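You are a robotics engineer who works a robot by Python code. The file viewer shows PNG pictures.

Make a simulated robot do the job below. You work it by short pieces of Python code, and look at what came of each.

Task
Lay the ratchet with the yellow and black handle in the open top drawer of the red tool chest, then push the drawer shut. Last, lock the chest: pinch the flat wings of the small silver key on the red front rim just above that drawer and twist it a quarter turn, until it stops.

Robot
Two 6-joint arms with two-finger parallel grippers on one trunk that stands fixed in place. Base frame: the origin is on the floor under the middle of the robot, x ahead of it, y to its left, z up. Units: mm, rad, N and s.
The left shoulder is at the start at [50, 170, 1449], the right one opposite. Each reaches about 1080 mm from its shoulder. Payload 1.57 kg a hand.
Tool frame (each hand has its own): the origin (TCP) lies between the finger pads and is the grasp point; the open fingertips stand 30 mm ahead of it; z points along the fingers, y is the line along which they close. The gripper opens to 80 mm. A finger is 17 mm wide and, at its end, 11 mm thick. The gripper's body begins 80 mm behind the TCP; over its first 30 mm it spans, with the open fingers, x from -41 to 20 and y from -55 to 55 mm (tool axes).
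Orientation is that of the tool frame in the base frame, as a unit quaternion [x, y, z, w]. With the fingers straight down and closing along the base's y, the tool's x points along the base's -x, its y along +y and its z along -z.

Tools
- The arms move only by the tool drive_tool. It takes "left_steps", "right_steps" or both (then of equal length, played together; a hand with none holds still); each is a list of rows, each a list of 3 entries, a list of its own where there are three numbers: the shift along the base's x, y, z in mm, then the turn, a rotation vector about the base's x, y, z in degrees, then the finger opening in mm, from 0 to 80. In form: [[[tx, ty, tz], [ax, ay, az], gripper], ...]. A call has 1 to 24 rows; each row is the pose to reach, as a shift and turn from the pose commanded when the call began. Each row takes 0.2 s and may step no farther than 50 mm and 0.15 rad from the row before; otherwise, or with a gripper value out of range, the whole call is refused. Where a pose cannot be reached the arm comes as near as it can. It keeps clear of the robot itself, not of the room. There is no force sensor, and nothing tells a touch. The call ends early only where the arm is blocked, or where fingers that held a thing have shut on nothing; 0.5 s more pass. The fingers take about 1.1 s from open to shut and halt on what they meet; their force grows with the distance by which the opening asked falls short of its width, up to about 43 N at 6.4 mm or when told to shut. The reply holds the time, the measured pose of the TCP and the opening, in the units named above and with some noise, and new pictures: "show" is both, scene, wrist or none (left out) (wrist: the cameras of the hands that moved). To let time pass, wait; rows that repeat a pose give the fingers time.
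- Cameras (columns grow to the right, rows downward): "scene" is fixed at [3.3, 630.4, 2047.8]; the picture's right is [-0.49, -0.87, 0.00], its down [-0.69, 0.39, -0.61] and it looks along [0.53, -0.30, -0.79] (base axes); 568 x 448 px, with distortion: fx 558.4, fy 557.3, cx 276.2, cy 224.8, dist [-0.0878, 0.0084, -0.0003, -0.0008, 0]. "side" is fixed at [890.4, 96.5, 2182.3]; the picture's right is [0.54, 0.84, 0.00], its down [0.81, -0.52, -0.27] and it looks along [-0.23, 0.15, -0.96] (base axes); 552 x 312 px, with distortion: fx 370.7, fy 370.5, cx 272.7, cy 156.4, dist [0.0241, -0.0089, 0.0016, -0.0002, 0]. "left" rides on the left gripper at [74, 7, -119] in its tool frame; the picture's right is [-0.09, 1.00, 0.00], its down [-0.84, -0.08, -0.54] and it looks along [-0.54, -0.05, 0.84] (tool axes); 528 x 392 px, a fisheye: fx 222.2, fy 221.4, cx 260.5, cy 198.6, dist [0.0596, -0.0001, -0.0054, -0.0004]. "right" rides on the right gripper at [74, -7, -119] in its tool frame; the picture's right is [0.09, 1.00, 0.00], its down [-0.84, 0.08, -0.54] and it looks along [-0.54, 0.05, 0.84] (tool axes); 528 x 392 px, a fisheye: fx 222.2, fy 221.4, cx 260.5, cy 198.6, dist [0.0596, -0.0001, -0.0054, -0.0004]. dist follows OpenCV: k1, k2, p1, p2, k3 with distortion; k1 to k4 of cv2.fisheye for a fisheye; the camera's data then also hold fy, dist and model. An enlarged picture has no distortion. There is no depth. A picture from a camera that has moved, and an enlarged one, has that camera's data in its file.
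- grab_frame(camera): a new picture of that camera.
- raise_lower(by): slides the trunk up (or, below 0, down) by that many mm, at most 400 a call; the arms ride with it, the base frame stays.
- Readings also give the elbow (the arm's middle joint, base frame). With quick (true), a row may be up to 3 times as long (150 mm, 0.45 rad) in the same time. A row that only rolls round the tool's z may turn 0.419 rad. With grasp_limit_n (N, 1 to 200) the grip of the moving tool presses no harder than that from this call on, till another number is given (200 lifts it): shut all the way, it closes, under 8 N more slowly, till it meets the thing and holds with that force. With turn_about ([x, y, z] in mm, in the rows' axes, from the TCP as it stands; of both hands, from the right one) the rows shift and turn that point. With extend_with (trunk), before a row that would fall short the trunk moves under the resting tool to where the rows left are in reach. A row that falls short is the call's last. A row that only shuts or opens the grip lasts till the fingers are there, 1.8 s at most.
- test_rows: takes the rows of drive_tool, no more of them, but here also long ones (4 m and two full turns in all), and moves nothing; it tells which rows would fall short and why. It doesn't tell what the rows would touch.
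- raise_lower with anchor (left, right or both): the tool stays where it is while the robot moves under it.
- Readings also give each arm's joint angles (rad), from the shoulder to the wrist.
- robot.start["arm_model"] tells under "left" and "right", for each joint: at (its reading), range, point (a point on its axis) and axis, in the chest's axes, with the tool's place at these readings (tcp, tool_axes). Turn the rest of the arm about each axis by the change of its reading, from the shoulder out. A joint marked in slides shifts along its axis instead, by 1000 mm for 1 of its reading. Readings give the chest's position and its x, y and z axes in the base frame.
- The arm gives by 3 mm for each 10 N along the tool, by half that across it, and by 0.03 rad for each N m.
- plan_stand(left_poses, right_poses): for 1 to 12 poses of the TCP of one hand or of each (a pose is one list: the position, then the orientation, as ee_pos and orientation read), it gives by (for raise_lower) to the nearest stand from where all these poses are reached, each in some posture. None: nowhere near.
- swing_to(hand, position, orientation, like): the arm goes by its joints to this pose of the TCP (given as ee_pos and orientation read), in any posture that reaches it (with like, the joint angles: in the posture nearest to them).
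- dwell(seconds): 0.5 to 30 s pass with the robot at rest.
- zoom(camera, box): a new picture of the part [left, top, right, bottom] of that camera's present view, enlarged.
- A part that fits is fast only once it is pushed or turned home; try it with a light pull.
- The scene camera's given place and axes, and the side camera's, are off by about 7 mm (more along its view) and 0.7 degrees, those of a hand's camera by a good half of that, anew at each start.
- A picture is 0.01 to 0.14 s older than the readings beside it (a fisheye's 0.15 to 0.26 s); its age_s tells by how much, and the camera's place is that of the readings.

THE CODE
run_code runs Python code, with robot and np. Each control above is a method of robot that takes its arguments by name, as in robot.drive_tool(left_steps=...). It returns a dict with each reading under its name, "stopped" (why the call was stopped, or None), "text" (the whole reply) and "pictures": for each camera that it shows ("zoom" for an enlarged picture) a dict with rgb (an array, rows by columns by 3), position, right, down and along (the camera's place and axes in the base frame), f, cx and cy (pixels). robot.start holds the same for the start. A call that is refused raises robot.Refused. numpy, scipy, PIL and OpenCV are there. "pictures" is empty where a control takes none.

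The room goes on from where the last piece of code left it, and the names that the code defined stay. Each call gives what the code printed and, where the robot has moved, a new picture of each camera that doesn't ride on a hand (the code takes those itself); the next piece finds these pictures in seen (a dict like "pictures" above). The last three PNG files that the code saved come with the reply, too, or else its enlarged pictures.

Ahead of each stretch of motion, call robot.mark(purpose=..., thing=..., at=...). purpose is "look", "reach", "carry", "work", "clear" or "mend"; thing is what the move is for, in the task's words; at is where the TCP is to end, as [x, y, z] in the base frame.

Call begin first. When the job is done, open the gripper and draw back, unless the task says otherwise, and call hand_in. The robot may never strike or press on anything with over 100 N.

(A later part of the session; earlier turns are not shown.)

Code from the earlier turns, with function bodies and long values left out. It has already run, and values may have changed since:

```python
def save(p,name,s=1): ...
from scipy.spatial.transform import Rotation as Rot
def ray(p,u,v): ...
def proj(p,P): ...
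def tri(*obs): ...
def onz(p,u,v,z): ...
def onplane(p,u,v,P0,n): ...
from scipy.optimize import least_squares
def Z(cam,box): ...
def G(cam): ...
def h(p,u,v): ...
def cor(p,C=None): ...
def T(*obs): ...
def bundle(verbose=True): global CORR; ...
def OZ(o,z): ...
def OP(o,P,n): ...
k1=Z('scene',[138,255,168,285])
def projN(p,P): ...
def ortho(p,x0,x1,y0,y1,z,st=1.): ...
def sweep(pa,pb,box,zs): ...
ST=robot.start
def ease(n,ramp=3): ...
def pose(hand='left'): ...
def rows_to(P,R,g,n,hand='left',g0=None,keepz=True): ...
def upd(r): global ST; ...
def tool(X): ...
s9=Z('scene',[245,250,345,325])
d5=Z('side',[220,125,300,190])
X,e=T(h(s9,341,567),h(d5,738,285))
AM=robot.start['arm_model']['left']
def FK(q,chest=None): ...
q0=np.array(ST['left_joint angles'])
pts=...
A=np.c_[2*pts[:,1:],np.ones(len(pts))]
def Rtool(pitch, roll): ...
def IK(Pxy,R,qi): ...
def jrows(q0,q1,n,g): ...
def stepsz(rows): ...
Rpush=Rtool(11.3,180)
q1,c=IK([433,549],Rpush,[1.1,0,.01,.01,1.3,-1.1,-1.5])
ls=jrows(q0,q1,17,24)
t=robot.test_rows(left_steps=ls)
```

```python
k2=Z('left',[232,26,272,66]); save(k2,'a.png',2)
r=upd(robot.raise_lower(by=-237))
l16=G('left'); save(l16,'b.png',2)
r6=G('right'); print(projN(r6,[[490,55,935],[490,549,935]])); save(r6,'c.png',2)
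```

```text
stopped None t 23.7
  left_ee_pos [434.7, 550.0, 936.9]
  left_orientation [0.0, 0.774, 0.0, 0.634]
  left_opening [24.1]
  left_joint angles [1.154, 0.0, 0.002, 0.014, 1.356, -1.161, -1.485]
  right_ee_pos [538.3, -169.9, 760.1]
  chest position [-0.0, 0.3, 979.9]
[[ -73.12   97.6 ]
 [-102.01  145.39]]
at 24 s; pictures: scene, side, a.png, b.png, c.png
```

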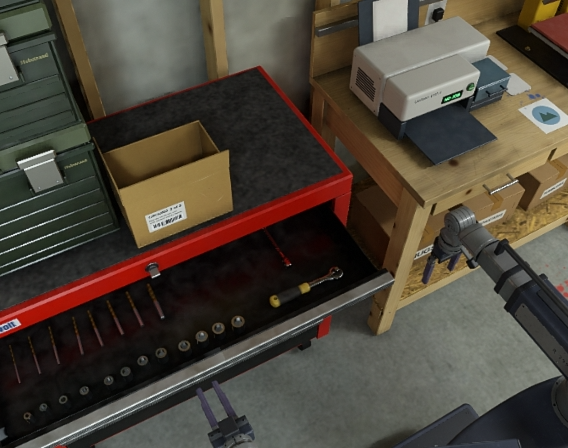

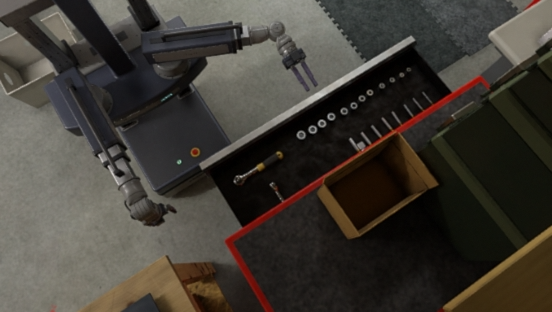

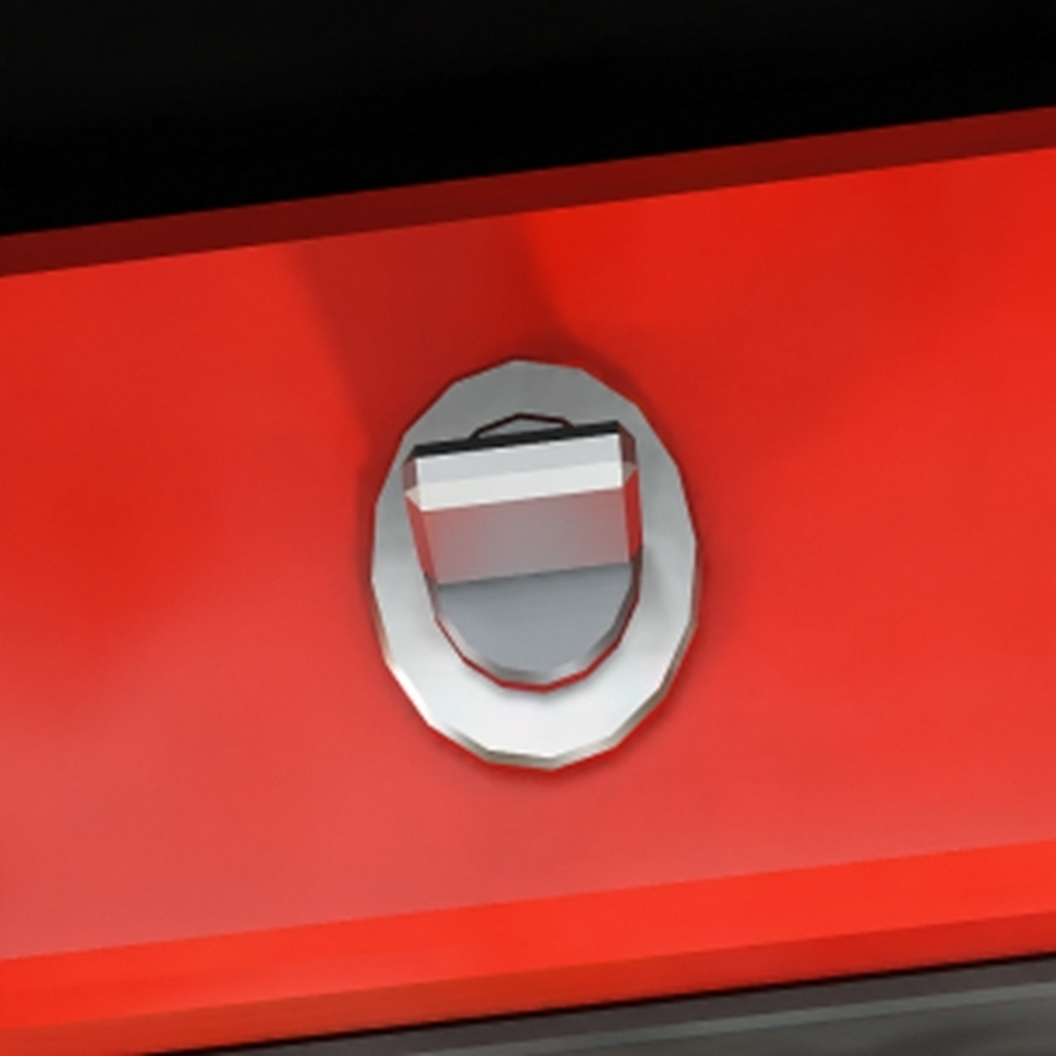

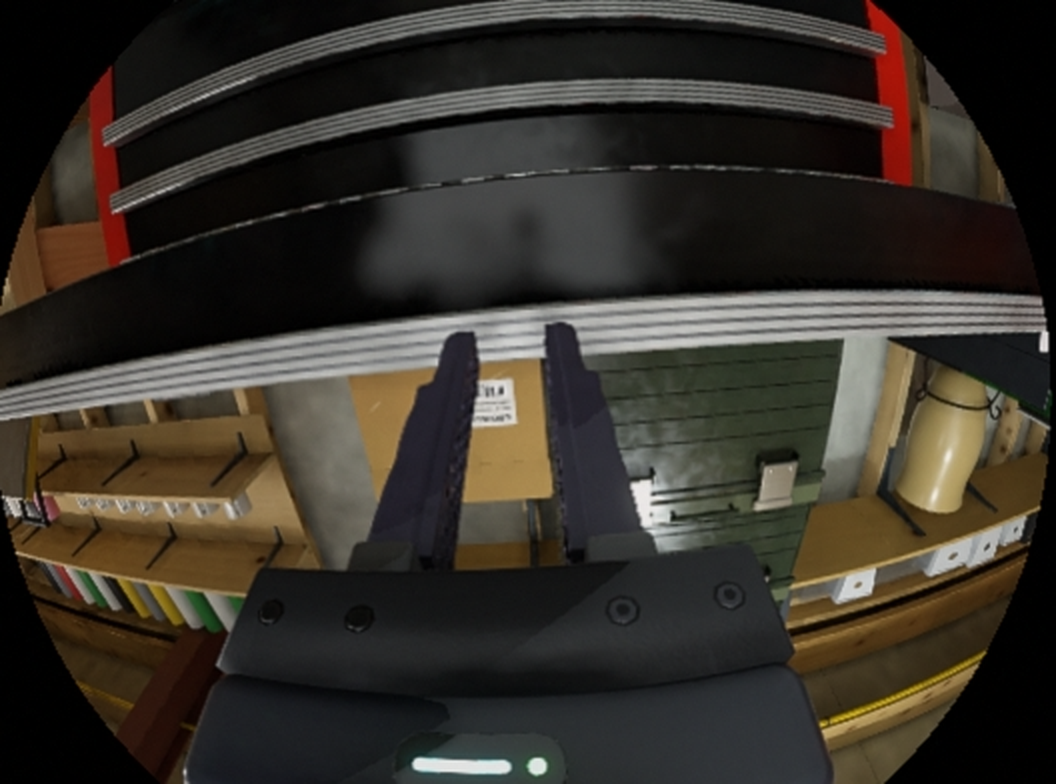

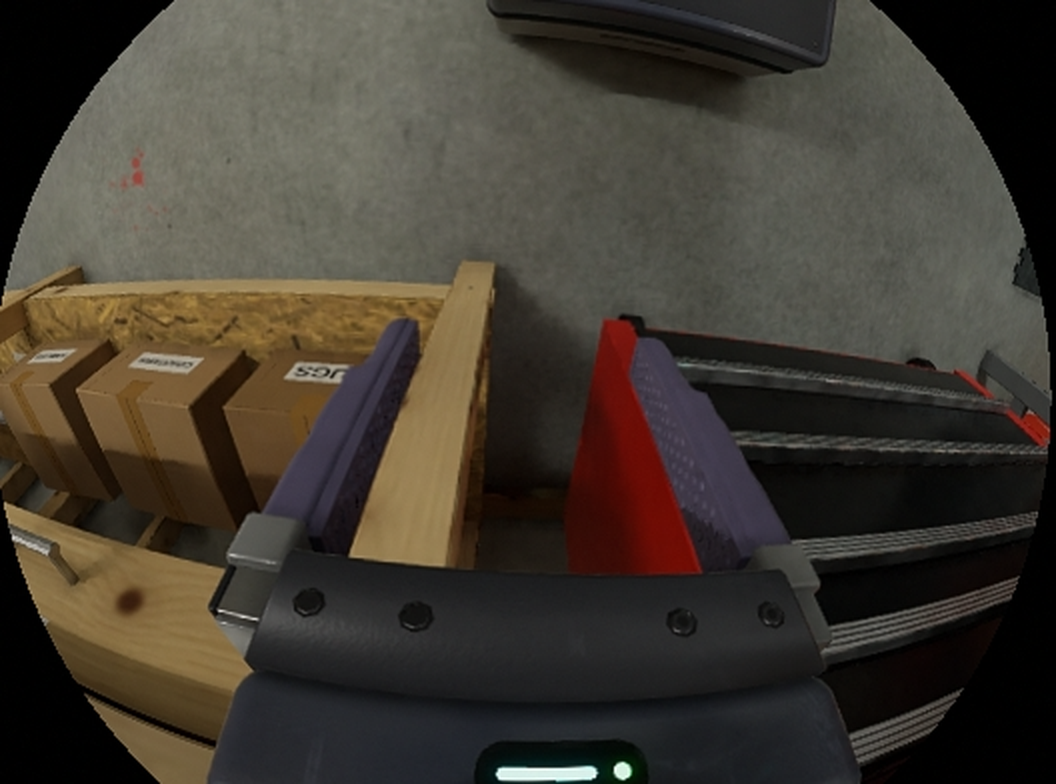

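```python
print('lip',OP(h(l16,512,312),[489,0,0],[1,0,0]),OP(h(l16,512,360),[489,0,0],[1,0,0]))
st=np.cumsum([8,9,8,8,10,13,16,18,19,19,19,19,19,18,16,14,12,10,8,5,4,3.]); st*= (709.5-434.3)/st[-1]
ls=[[[float(s),0,0],[0,0,0],24] for s in st]
t=robot.test_rows(left_steps=ls); print(t['text'])
if 'short' not in t['text']:
    robot.mark(purpose='work',thing='top drawer of the red tool chest',at=[709.5,550,937])
    r=upd(robot.drive_tool(left_steps=ls))
    l17=G('left'); save(l17,'a.png',2)
    s11=Z('scene',[300,175,370,245]); save(s11,'b.png',2)
    d6=Z('side',[215,205,275,250]); save(d6,'c.png',2)
```

```text
lip [489.   549.86 918.8 ] [489.   547.74 939.9 ]
every row is in reach
stopped None t 28.5
  left_ee_pos [706.7, 550.4, 935.7]
  left_orientation [0.0, 0.774, 0.0, 0.634]
  left_opening [24.1]
  left_joint angles [0.709, 0.0, 0.086, 0.096, 1.272, -0.731, -1.346]
  right_ee_pos [538.2, -169.7, 760.1]
  chest position [-0.0, 0.2, 979.8]
at 28 s; pictures: scene, side, a.png, b.png, c.png
```

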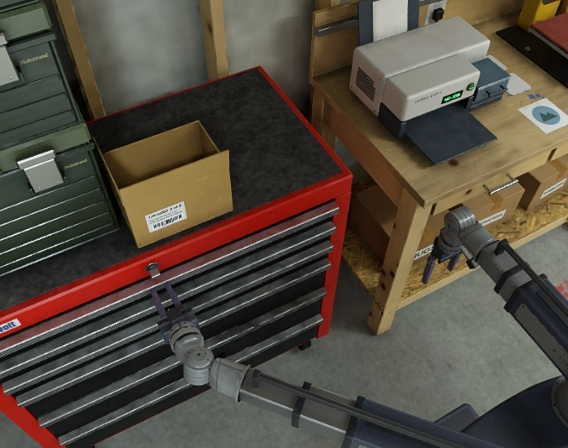

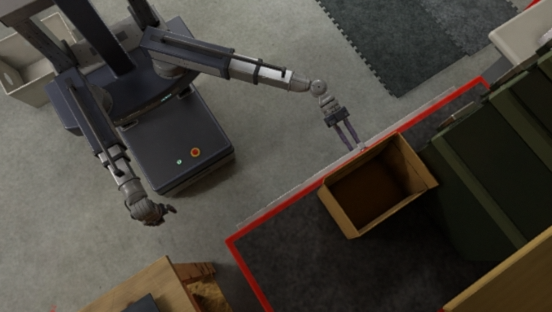

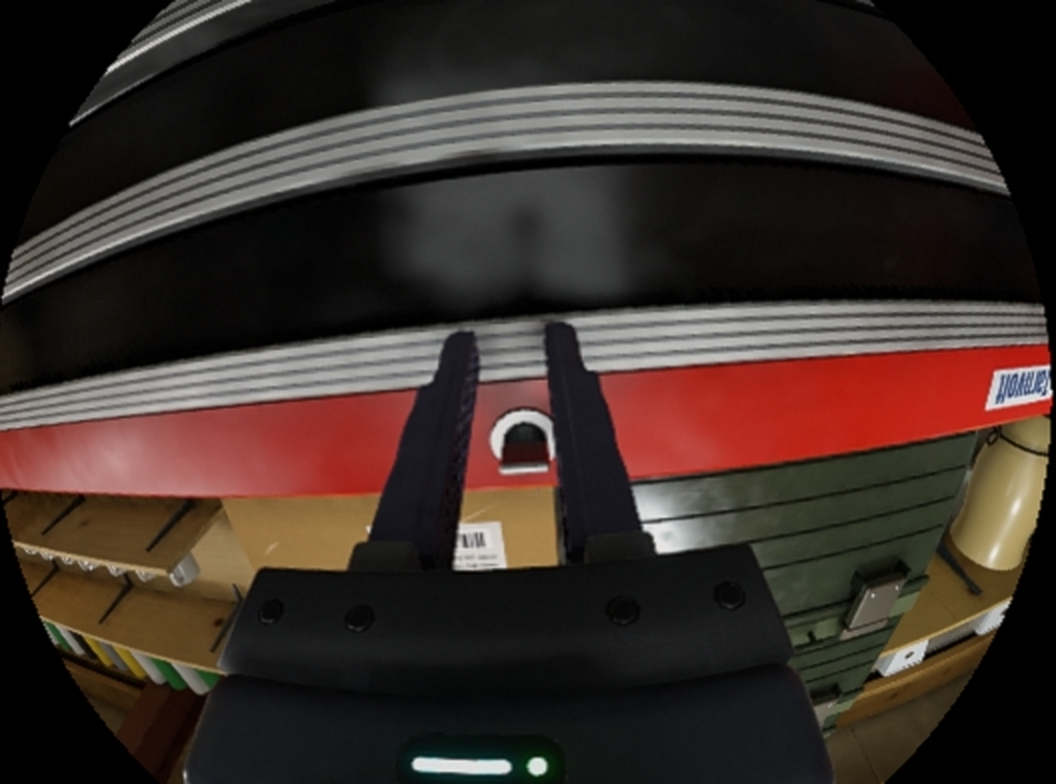

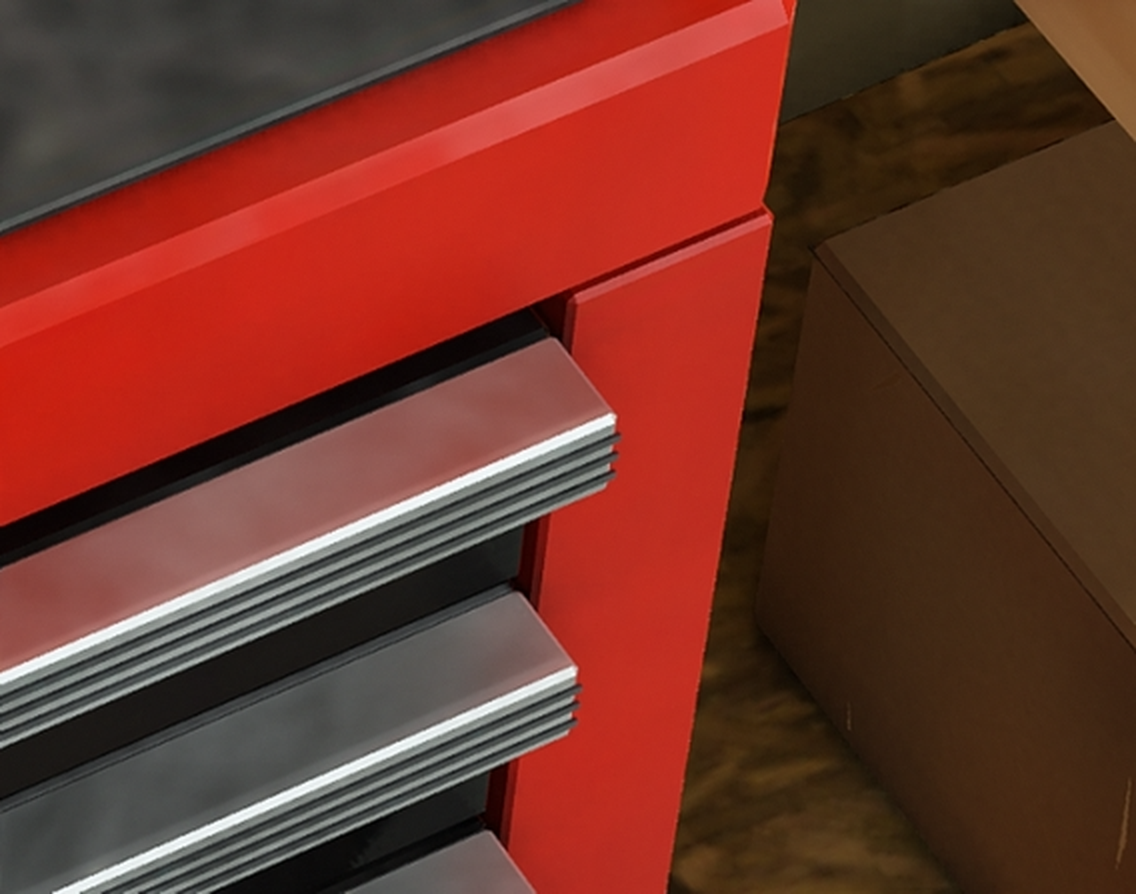

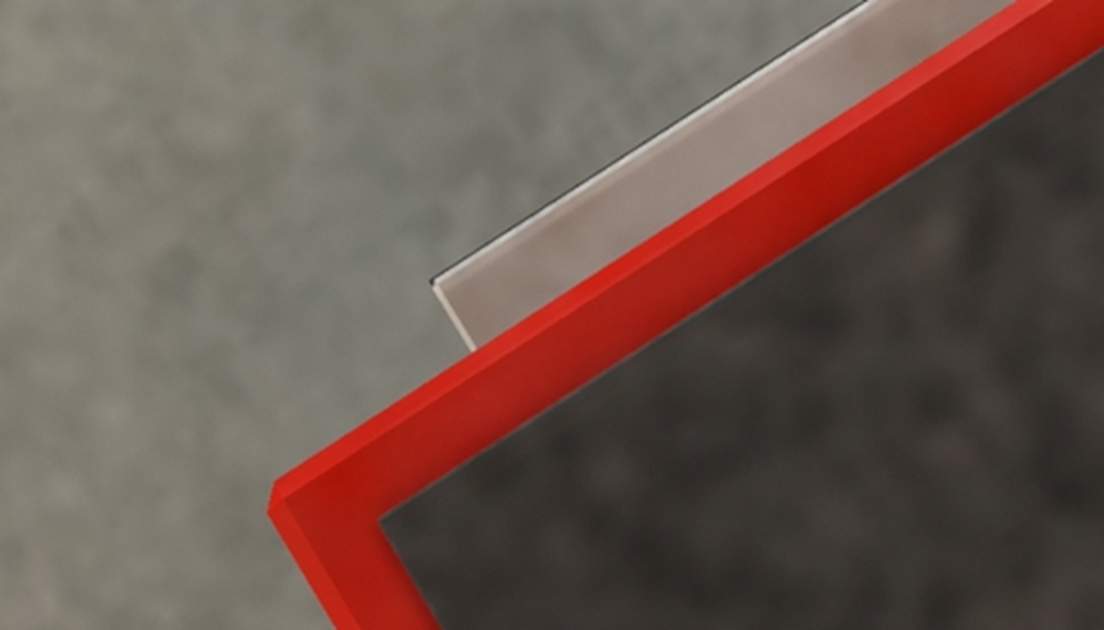

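```python
for uv in [(611,412),(551,337),(573,665),(516,590),(486,831)]: print(uv,OP(h(s11,*uv),[0,55,0],[0,1,0]))
print(T(h(s11,613,415),h(d6,435,286)))
k3=Z('left',[240,198,284,242]); save(k3,'a.png',2)
s12=Z('scene',[130,255,200,320]); save(s12,'b.png',2)
d7=Z('side',[325,110,390,160]); save(d7,'c.png',2)
```

```text
(611, 412) [738.5   55.   943.36]
(551, 337) [761.59  55.   942.74]
(573, 665) [738.9   55.   858.69]
(516, 590) [762.03  55.   858.42]
(486, 831) [761.28  55.   772.01]
(array([738.79,  54.48, 941.8 ]), [0.3, 0.3])
at 28 s; pictures: a.png, b.png, c.png
```

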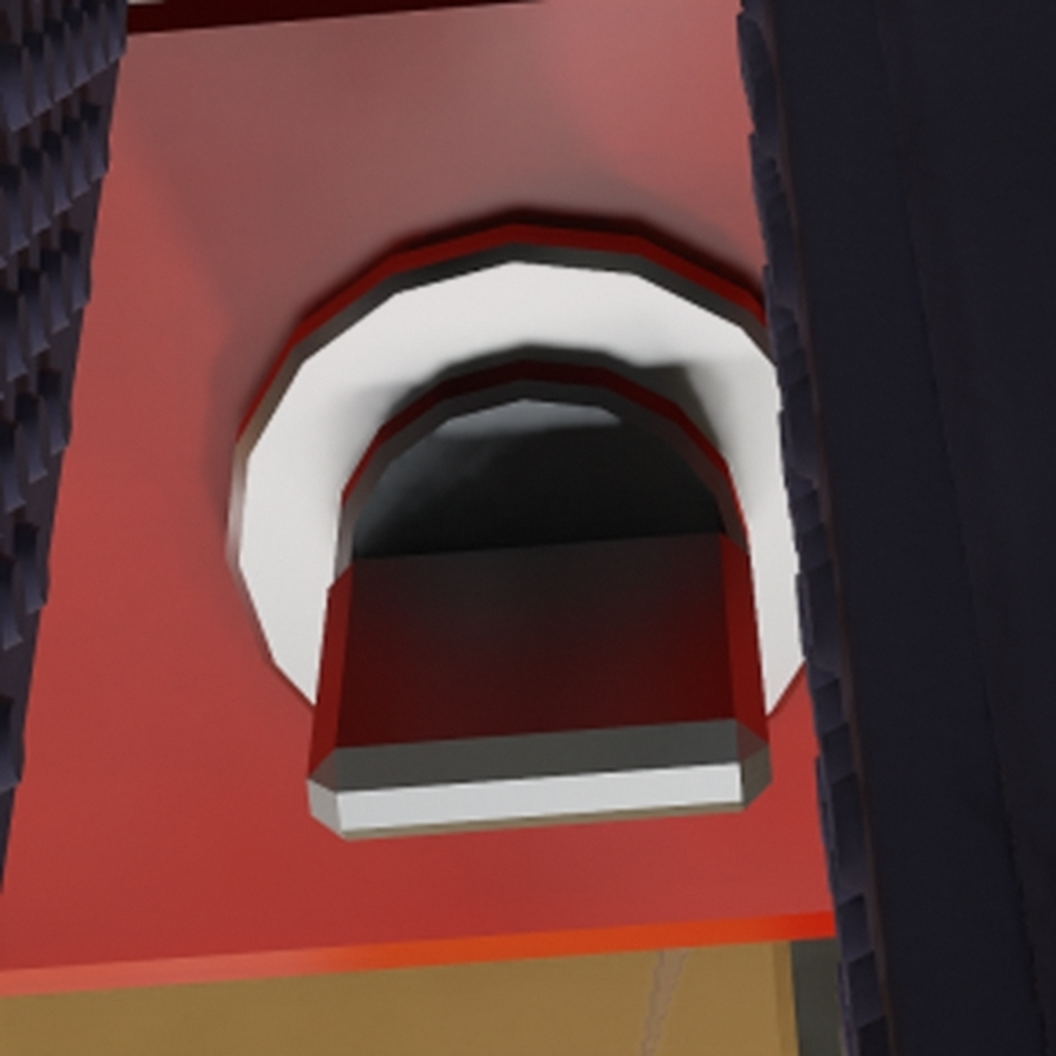

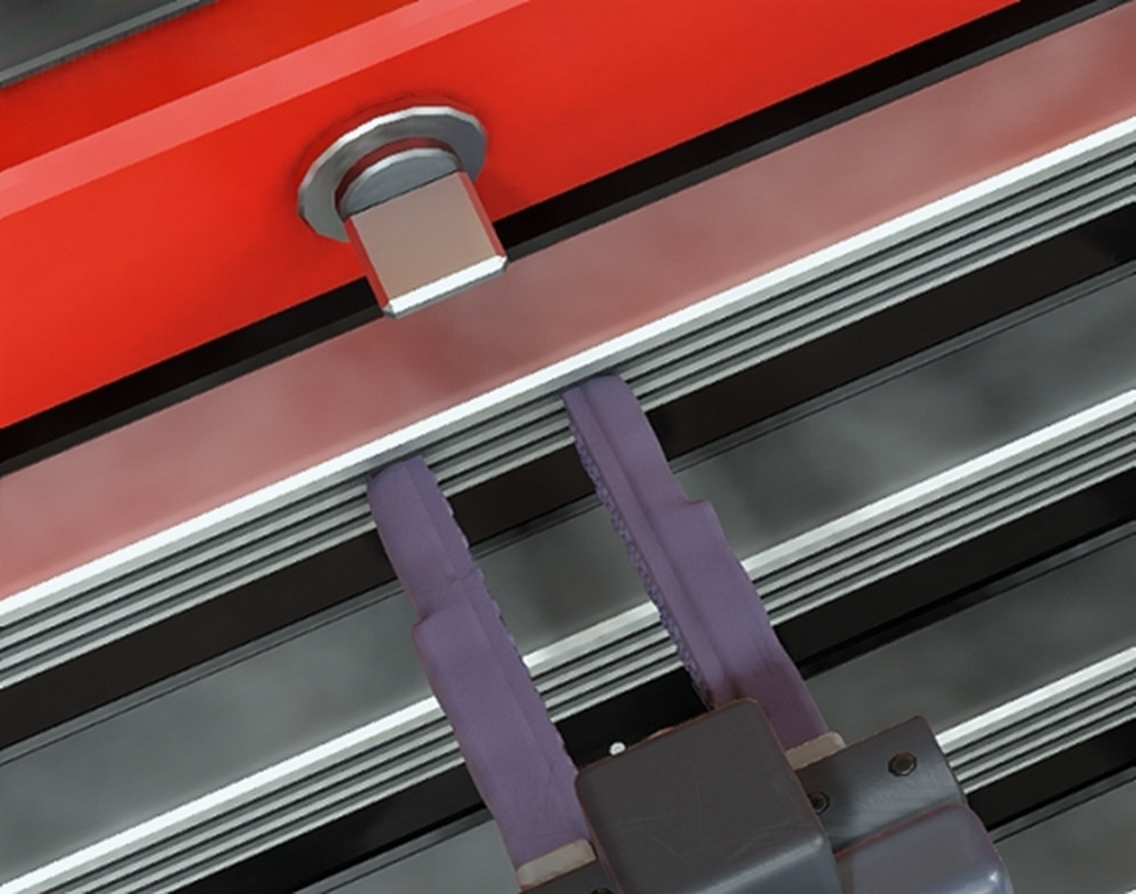

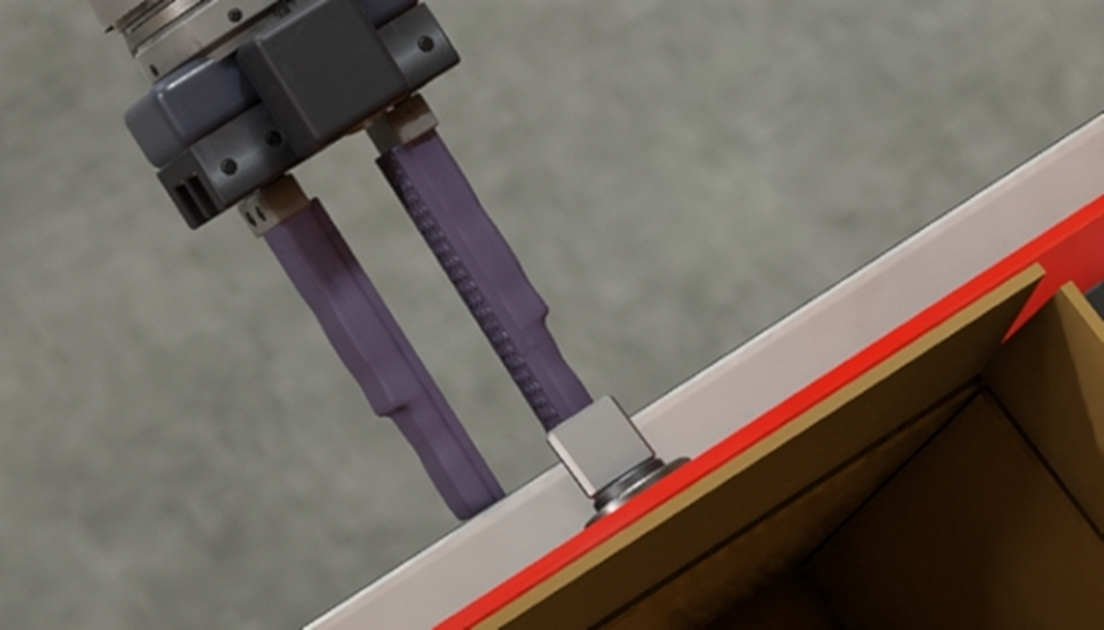

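```python
C=[T(h(k3,337,793),h(k2,416,459),h(k1,777,594)),T(h(k3,739,764),h(k2,619,433),h(k1,547,691)),T(h(k3,344,832),h(k2,418,484),h(k1,774,579)),T(h(k3,741,803),h(k2,622,460),h(k1,543,677))]
for c in C: print(c)
print(np.mean([c[0] for c in C],0))
print('root',T(h(k2,438,585),h(k1,683,372)),T(h(k2,629,562),h(k1,443,467)))
print('root k3',OZ(h(k3,353,562),976.3),OZ(h(k3,722,533),976.3))
print('fingers scene',OP(h(s12,562,393),[738,0,0],[1,0,0]),OP(h(s12,421,453),[738,0,0],[1,0,0]))
p,R=pose(); print(p+R.apply([-8.5,-12,30]),p+R.apply([-8.5,12,30]))
print(ST['text'])
```

```text
(array([733.24, 539.88, 980.23]), [0.7, 0.7, 0.4])
(array([733.18, 558.63, 980.16]), [0.5, 0.6, 0.4])
(array([733.2 , 539.87, 982.24]), [0.7, 0.7, 0.4])
(array([733.14, 558.63, 982.21]), [0.5, 0.6, 0.4])
[733.19 549.25 981.21]
root (array([752.27, 539.39, 984.65]), [0.1, 0.1]) (array([752.77, 558.5 , 984.49]), [0.4, 0.4])
root k3 [749.27 540.74 976.3 ] [749.47 559.05 976.3 ]
fingers scene [738.   535.28 931.82] [738.   561.01 931.76]
[737.79 538.4  938.13] [737.79 562.4  938.13]
time: 28.5
left_ee_pos: [706.7, 550.4, 935.7]
left_orientation: [0.0, 0.774, 0.0, 0.634]
left_opening: 24.1
left_joint angles: [0.709, 0.0, 0.086, 0.096, 1.272, -0.731, -1.346]
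left_elbow: [415.5, 482.0, 978.4]
right_ee_pos: [538.2, -169.7, 760.1]
right_orientation: [0.0, 1.0, 0.0, 0.0]
right_opening: 80.1
right_joint angles: [0.0, 0.0, 0.028, 0.061, 0.0, -1.573, 0.0]
right_elbow: [437.7, -168.5, 978.3]
left joints allow a turn about the tool's z of: [1.571, -4.363]
trunk travel left (down, up): [-485.0, 485.0]
chest position: [-0.0, 0.2, 979.8]
chest axes: [[1.0, 0.0, 0.0002], [0.0, 1.0, -0.0004], [-0.0002, 0.0004, 1.0]]
at 28 s; pictures: none, as the robot has not moved
```

```python
n=13; e=ease(n,2.5); xs=np.interp(np.arange(n),[0,1,2,3,12],[-6,-13,-17,-18,-17])
ls=[]
for s,x in zip(e,xs):
    pit=11.3+(-0.4-11.3)*s
    ls.append([[float(x),-1.0*s,220*(np.sin(np.radians(11.3))-np.sin(np.radians(pit)))],(Rtool(pit,180-90*s)*Rpush.inv()).as_rotvec(degrees=True).tolist(),24])
print(stepsz(ls))
t=robot.test_rows(left_steps=ls); print(t['text'])
if 'short' not in t['text']:
    robot.mark(purpose='reach',thing='small silver key',at=[721,549,981])
    r=upd(robot.drive_tool(left_steps=ls))
    import time; time.sleep(0.3)
    l18=G('left'); 
    k4=Z('left',[210,125,300,215]); save(k4,'a.png',2)
    s13=Z('scene',[130,255,200,320]); save(s13,'b.png',2)
    d8=Z('side',[325,110,390,160]); save(d8,'c.png',2)
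```

```text
(np.float64(7.4764878741458745), np.float64(0.1472110186432958))
every row is in reach
stopped None t 31.3
  left_ee_pos [693.1, 549.2, 980.5]
  left_orientation [-0.498, 0.499, -0.501, 0.502]
  left_opening [24.1]
  left_joint angles [0.731, 0.0, 0.079, 0.089, 1.581, -0.733, -0.009]
  right_ee_pos [538.5, -169.6, 759.9]
  chest position [0.3, 0.3, 979.8]
at 31 s; pictures: scene, side, a.png, b.png, c.png
```

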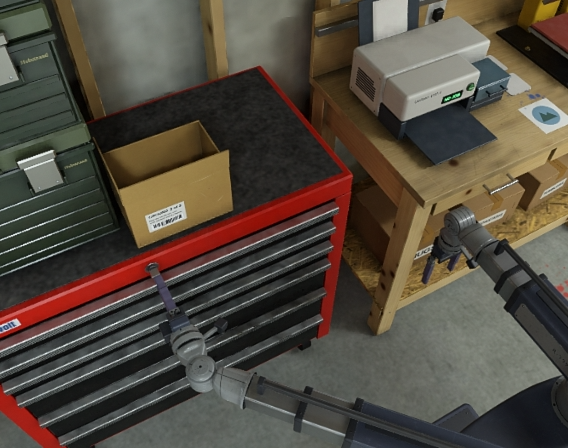

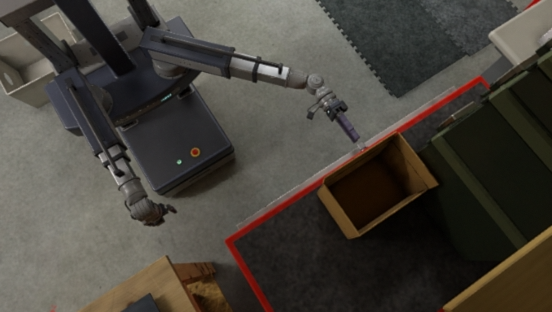

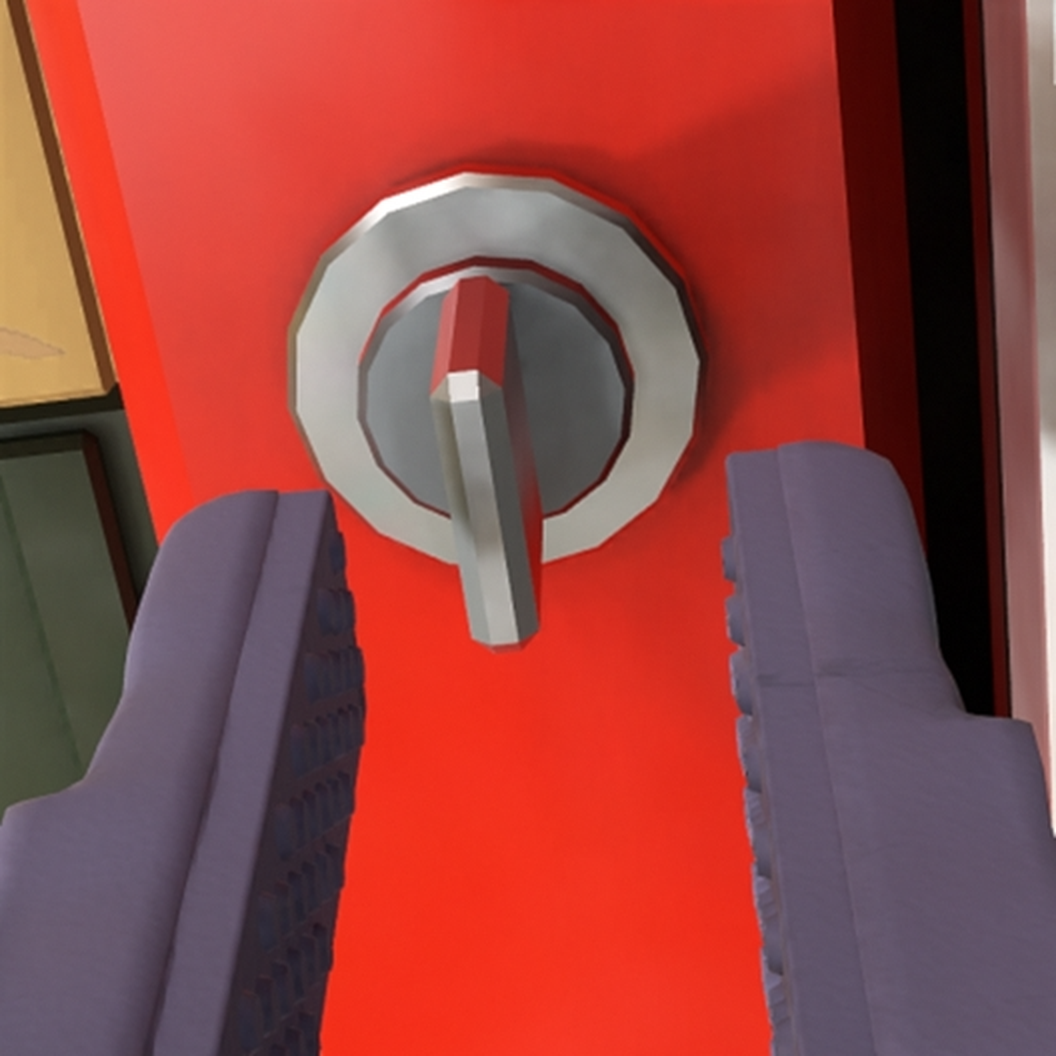

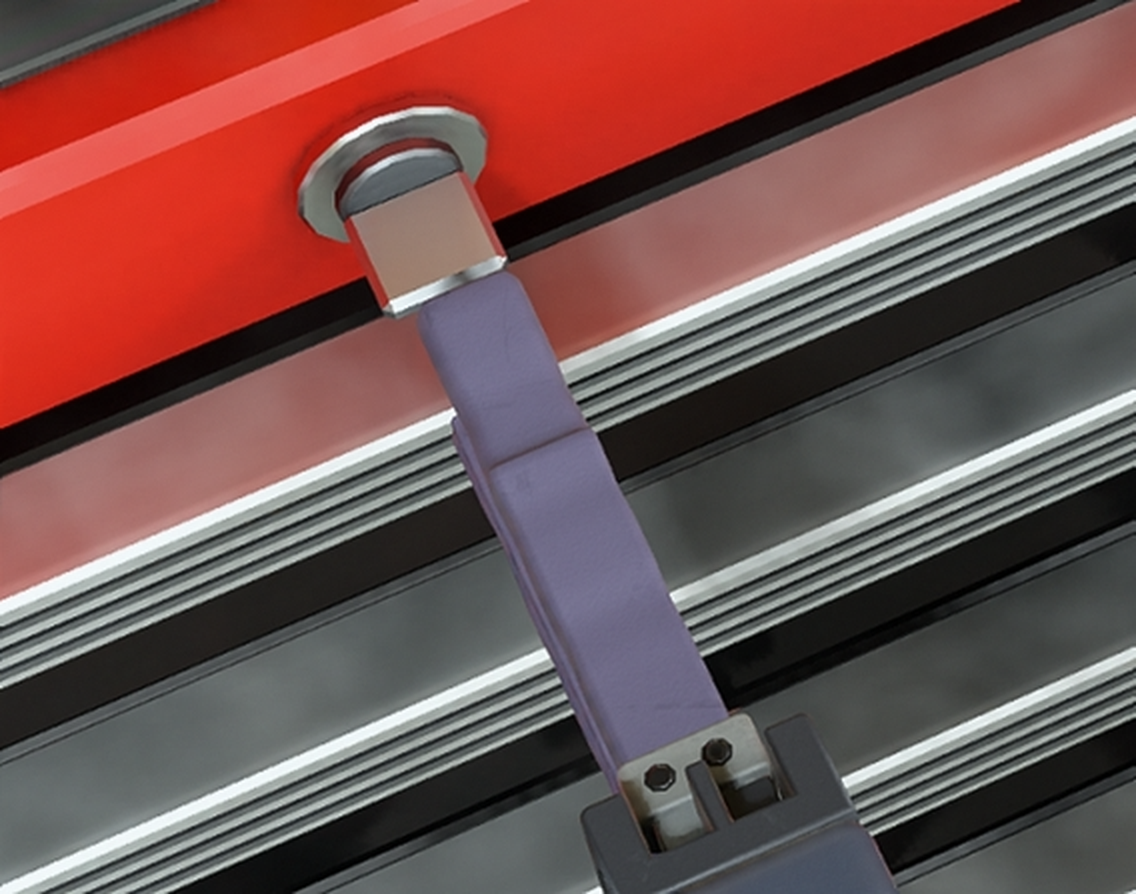

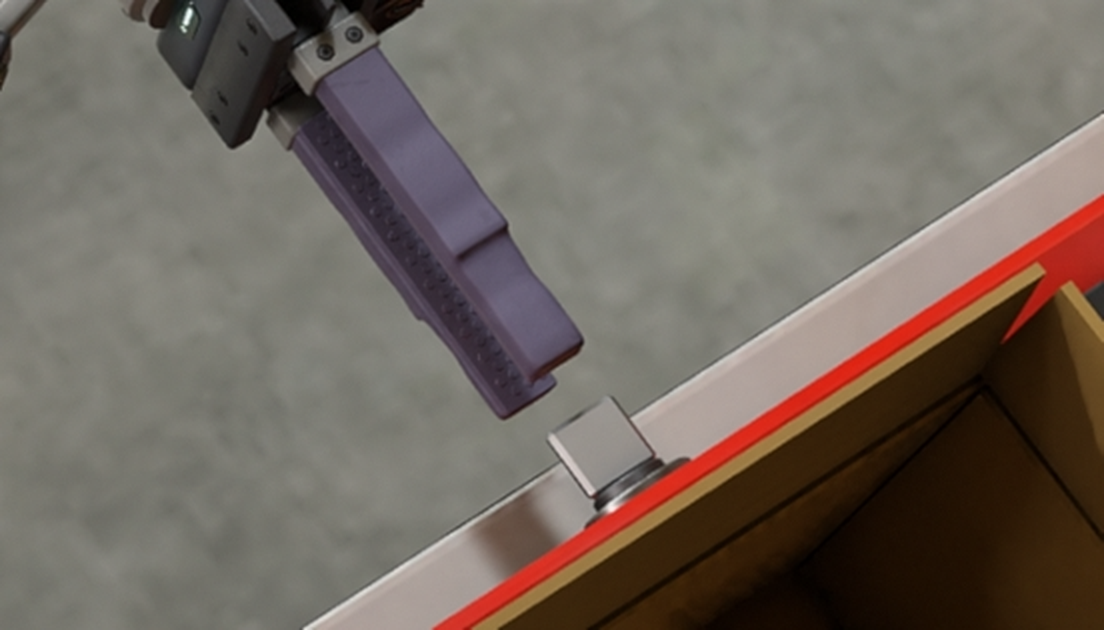

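```python
p,R=pose()
print(k4['position'],k4['age_s'])
for x in (733.2,735):
    print([OP(h(k4,*uv),[x,0,0],[1,0,0]) for uv in [(481,400),(518,643),(452,402),(488,646)]])
print('fing',[tool(OP(h(k4,*uv),p+R.apply([0,0,30]),R.apply([0,0,1]))) for uv in [(329,490),(727,456),(366,712)]])
C=[T(h(k3,337,793),h(k4,481,400)),T(h(k3,739,764),h(k4,518,643)),T(h(k3,344,832),h(k4,452,402)),T(h(k3,741,803),h(k4,488,646))]
print(C, np.mean([c[0] for c in C],0))
C=[T(h(k2,416,459),h(k4,481,400)),T(h(k2,619,433),h(k4,518,643)),T(h(k2,418,484),h(k4,452,402)),T(h(k2,622,460),h(k4,488,646))]
print(C, np.mean([c[0] for c in C],0))
# fixed cameras: finger and key seen together
a=T(h(s13,660,776),h(d8,353,34)); b=T(h(s13,718,752),h(d8,325,51)); print('screws',a,b,(a[0]+b[0])/2)
a=T(h(s13,493,468),h(d8,506,224)); b=T(h(s13,589,427),h(d8,455,255)); print('step',a,b,(a[0]+b[0])/2)
a=T(h(s13,389,302),h(d8,608,399)); b=T(h(s13,496,256),h(d8,552,434)); print('keytop',a,b,(a[0]+b[0])/2)
a=T(h(s13,350,215),h(d8,651,459)); b=T(h(s13,457,172),h(d8,595,493)); print('keyroot',a,b,(a[0]+b[0])/2)
print('lower fingertip',OZ(h(d8,502,417),966),OZ(h(d8,555,383),966))
```

```text
[574.7 475.4 972. ] 0.199
[array([733.2 , 538.43, 983.96]), array([733.2 , 556.99, 983.52]), array([733.2 , 538.4 , 985.93]), array([733.2 , 557.03, 985.69])]
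[array([735.  , 539.16, 984.13]), array([735.  , 557.92, 983.68]), array([735.  , 539.12, 986.12]), array([735.  , 557.97, 985.87])]
fing [array([  9.61, -12.87,  30.  ]), array([ 9.57, 12.85, 30.  ]), array([ -6.84, -12.81,  30.  ])]
[(array([739.12, 540.22, 983.97]), [0.7, 0.7]), (array([738.78, 559.38, 983.61]), [0.6, 0.6]), (array([739.15, 540.27, 986.08]), [0.7, 0.7]), (array([738.77, 559.37, 985.8 ]), [0.7, 0.7])] [738.96 549.81 984.87]
[(array([730.73, 538.53, 982.73]), [1.4, 1.4]), (array([732.  , 557.44, 982.34]), [1.5, 1.5]), (array([730.61, 538.46, 984.65]), [1.5, 1.5]), (array([731.88, 557.47, 984.45]), [1.5, 1.5])] [731.31 547.98 983.54]
screws (array([ 617.28,  553.04, 1004.93]), [0.3, 0.3]) (array([ 617.11,  543.63, 1004.95]), [0.1, 0.1]) [ 617.19  548.33 1004.94]
step (array([ 683.29,  556.21, 1003.05]), [0.1, 0.1]) (array([ 683.1 ,  539.68, 1003.2 ]), [0.3, 0.3]) [ 683.19  547.94 1003.12]
keytop (array([735.  , 558.31, 982.  ]), [0.4, 0.4]) (array([734.85, 539.47, 982.65]), [0.4, 0.4]) [734.92 548.89 982.32]
keyroot (array([754.78, 558.11, 981.44]), [0.4, 0.4]) (array([754.29, 539.4 , 982.  ]), [0.2, 0.2]) [754.53 548.76 981.72]
lower fingertip [721.18 536.72 966.  ] [721.16 554.65 966.  ]
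at 31 s; pictures: none, as the robot has not moved
```

```python
print('step in tool',tool(OP(h(k4,1030,722),p+R.apply([9.6,0,0]),R.apply([1,0,0]))),tool(OP(h(k4,5,808),p+R.apply([9.6,0,0]),R.apply([1,0,0]))))
Ra=Rtool(-0.4,90); ls=[]
for s in ease(5,2):
    pit=-0.4-1.0*s
    ls.append([[28.0*s,1.0*s,220*(np.sin(np.radians(-0.4))-np.sin(np.radians(pit)))],(Rtool(pit,90)*Ra.inv()).as_rotvec(degrees=True).tolist(),24])
r=upd(robot.drive_tool(left_steps=ls)); time.sleep(0.3)
k5=Z('left',[210,125,300,215]); save(k5,'a.png',2)
s14=Z('scene',[130,250,200,315]); save(s14,'b.png',2)
d9=Z('side',[325,110,390,160]); save(d9,'c.png',2)
```

```text
step in tool [ 9.6  26.74 -6.95] [  9.6  -26.62  -7.28]
stopped None t 32.8
  left_ee_pos [721.7, 549.5, 984.0]
  left_orientation [-0.492, 0.496, -0.506, 0.506]
  left_opening [24.1]
  left_joint angles [0.702, 0.0, 0.091, 0.099, 1.609, -0.703, -0.035]
  right_ee_pos [538.5, -169.6, 759.9]
  chest position [0.3, 0.3, 979.8]
at 33 s; pictures: scene, side, a.png, b.png, c.png
```

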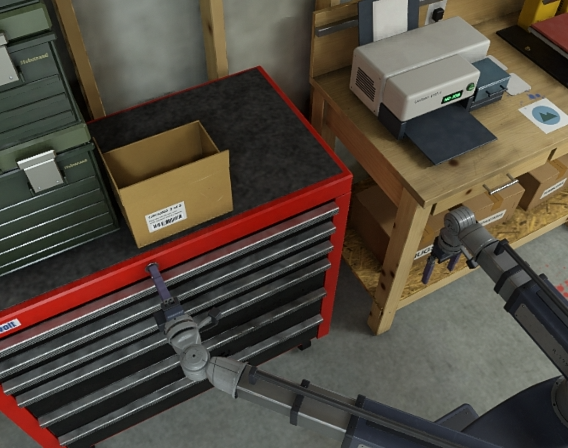

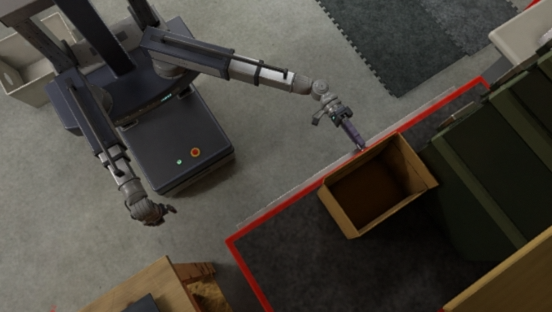

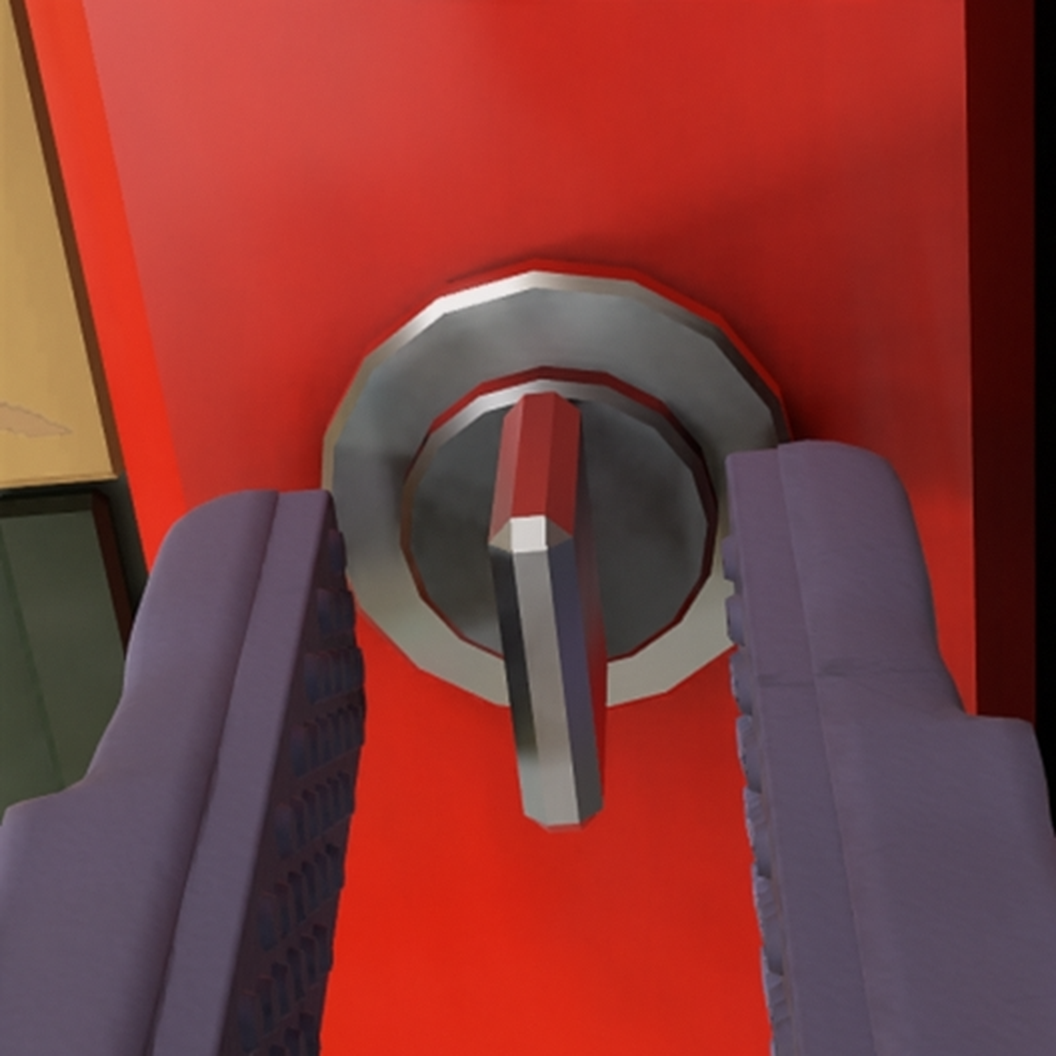

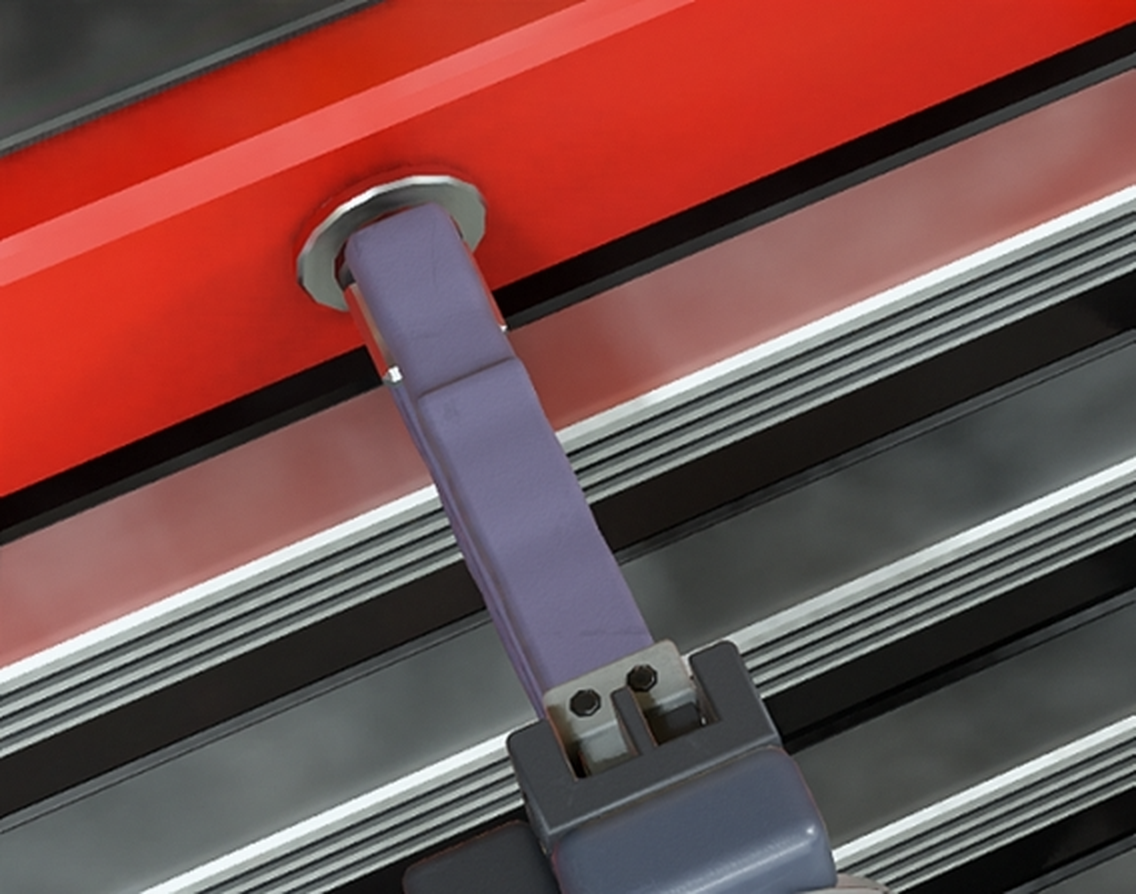

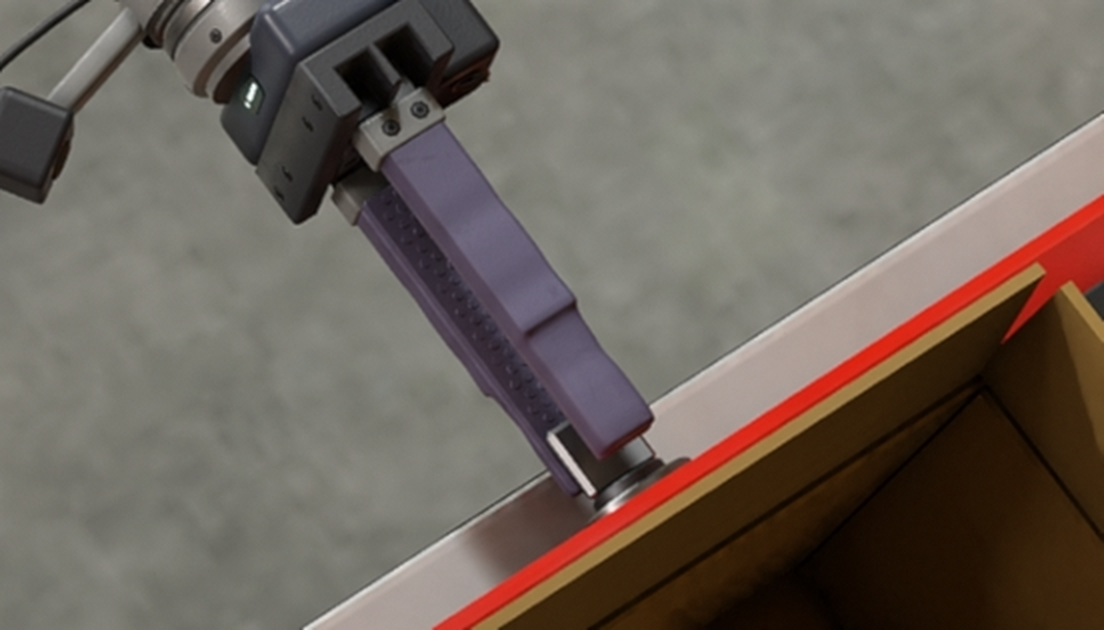

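```python
p,R=pose()
print([tool(OP(h(k5,*uv),[734.5,0,0],[1,0,0])) for uv in [(529,551),(560,825)]])
robot.mark(purpose='work',thing='small silver key',at=[721.5,549.5,984])
r=upd(robot.drive_tool(left_steps=[[[0,0,0],[0,0,0],0]],grasp_limit_n=25))
k6=Z('left',[210,125,300,215]); save(k6,'a.png',2)
ax=Rtool(-1.4,90).apply([0,0,1])
r=upd(robot.drive_tool(left_steps=[[[0,0,0],(ax*a).tolist(),0] for a in (4,10,15)])); time.sleep(0.25)
k7=Z('left',[210,125,300,215]); save(k7,'b.png',2)
s15=Z('scene',[130,250,200,315]); save(s15,'c.png',2)
```

```text
[array([10.52,  1.5 , 12.81]), array([-8.23,  1.41, 12.74])]
stopped None t 35.0
  left_ee_pos [721.0, 549.7, 983.1]
  left_orientation [0.496, -0.495, 0.507, -0.503]
  left_opening [5.2]
  left_joint angles [0.7, 0.0, 0.091, 0.099, 1.599, -0.703, -0.019]
  right_ee_pos [538.2, -169.9, 760.1]
  chest position [-0.1, -0.0, 979.8]
stopped None t 36.3
  left_ee_pos [720.7, 549.9, 983.1]
  left_orientation [-0.432, 0.552, -0.44, 0.561]
  left_opening [9.1]
  left_joint angles [0.702, 0.0, 0.091, 0.099, 1.6, -0.703, -0.265]
  right_ee_pos [538.3, -169.7, 760.0]
  chest position [-0.0, 0.2, 979.8]
at 36 s; pictures: scene, side, a.png, b.png, c.png
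```

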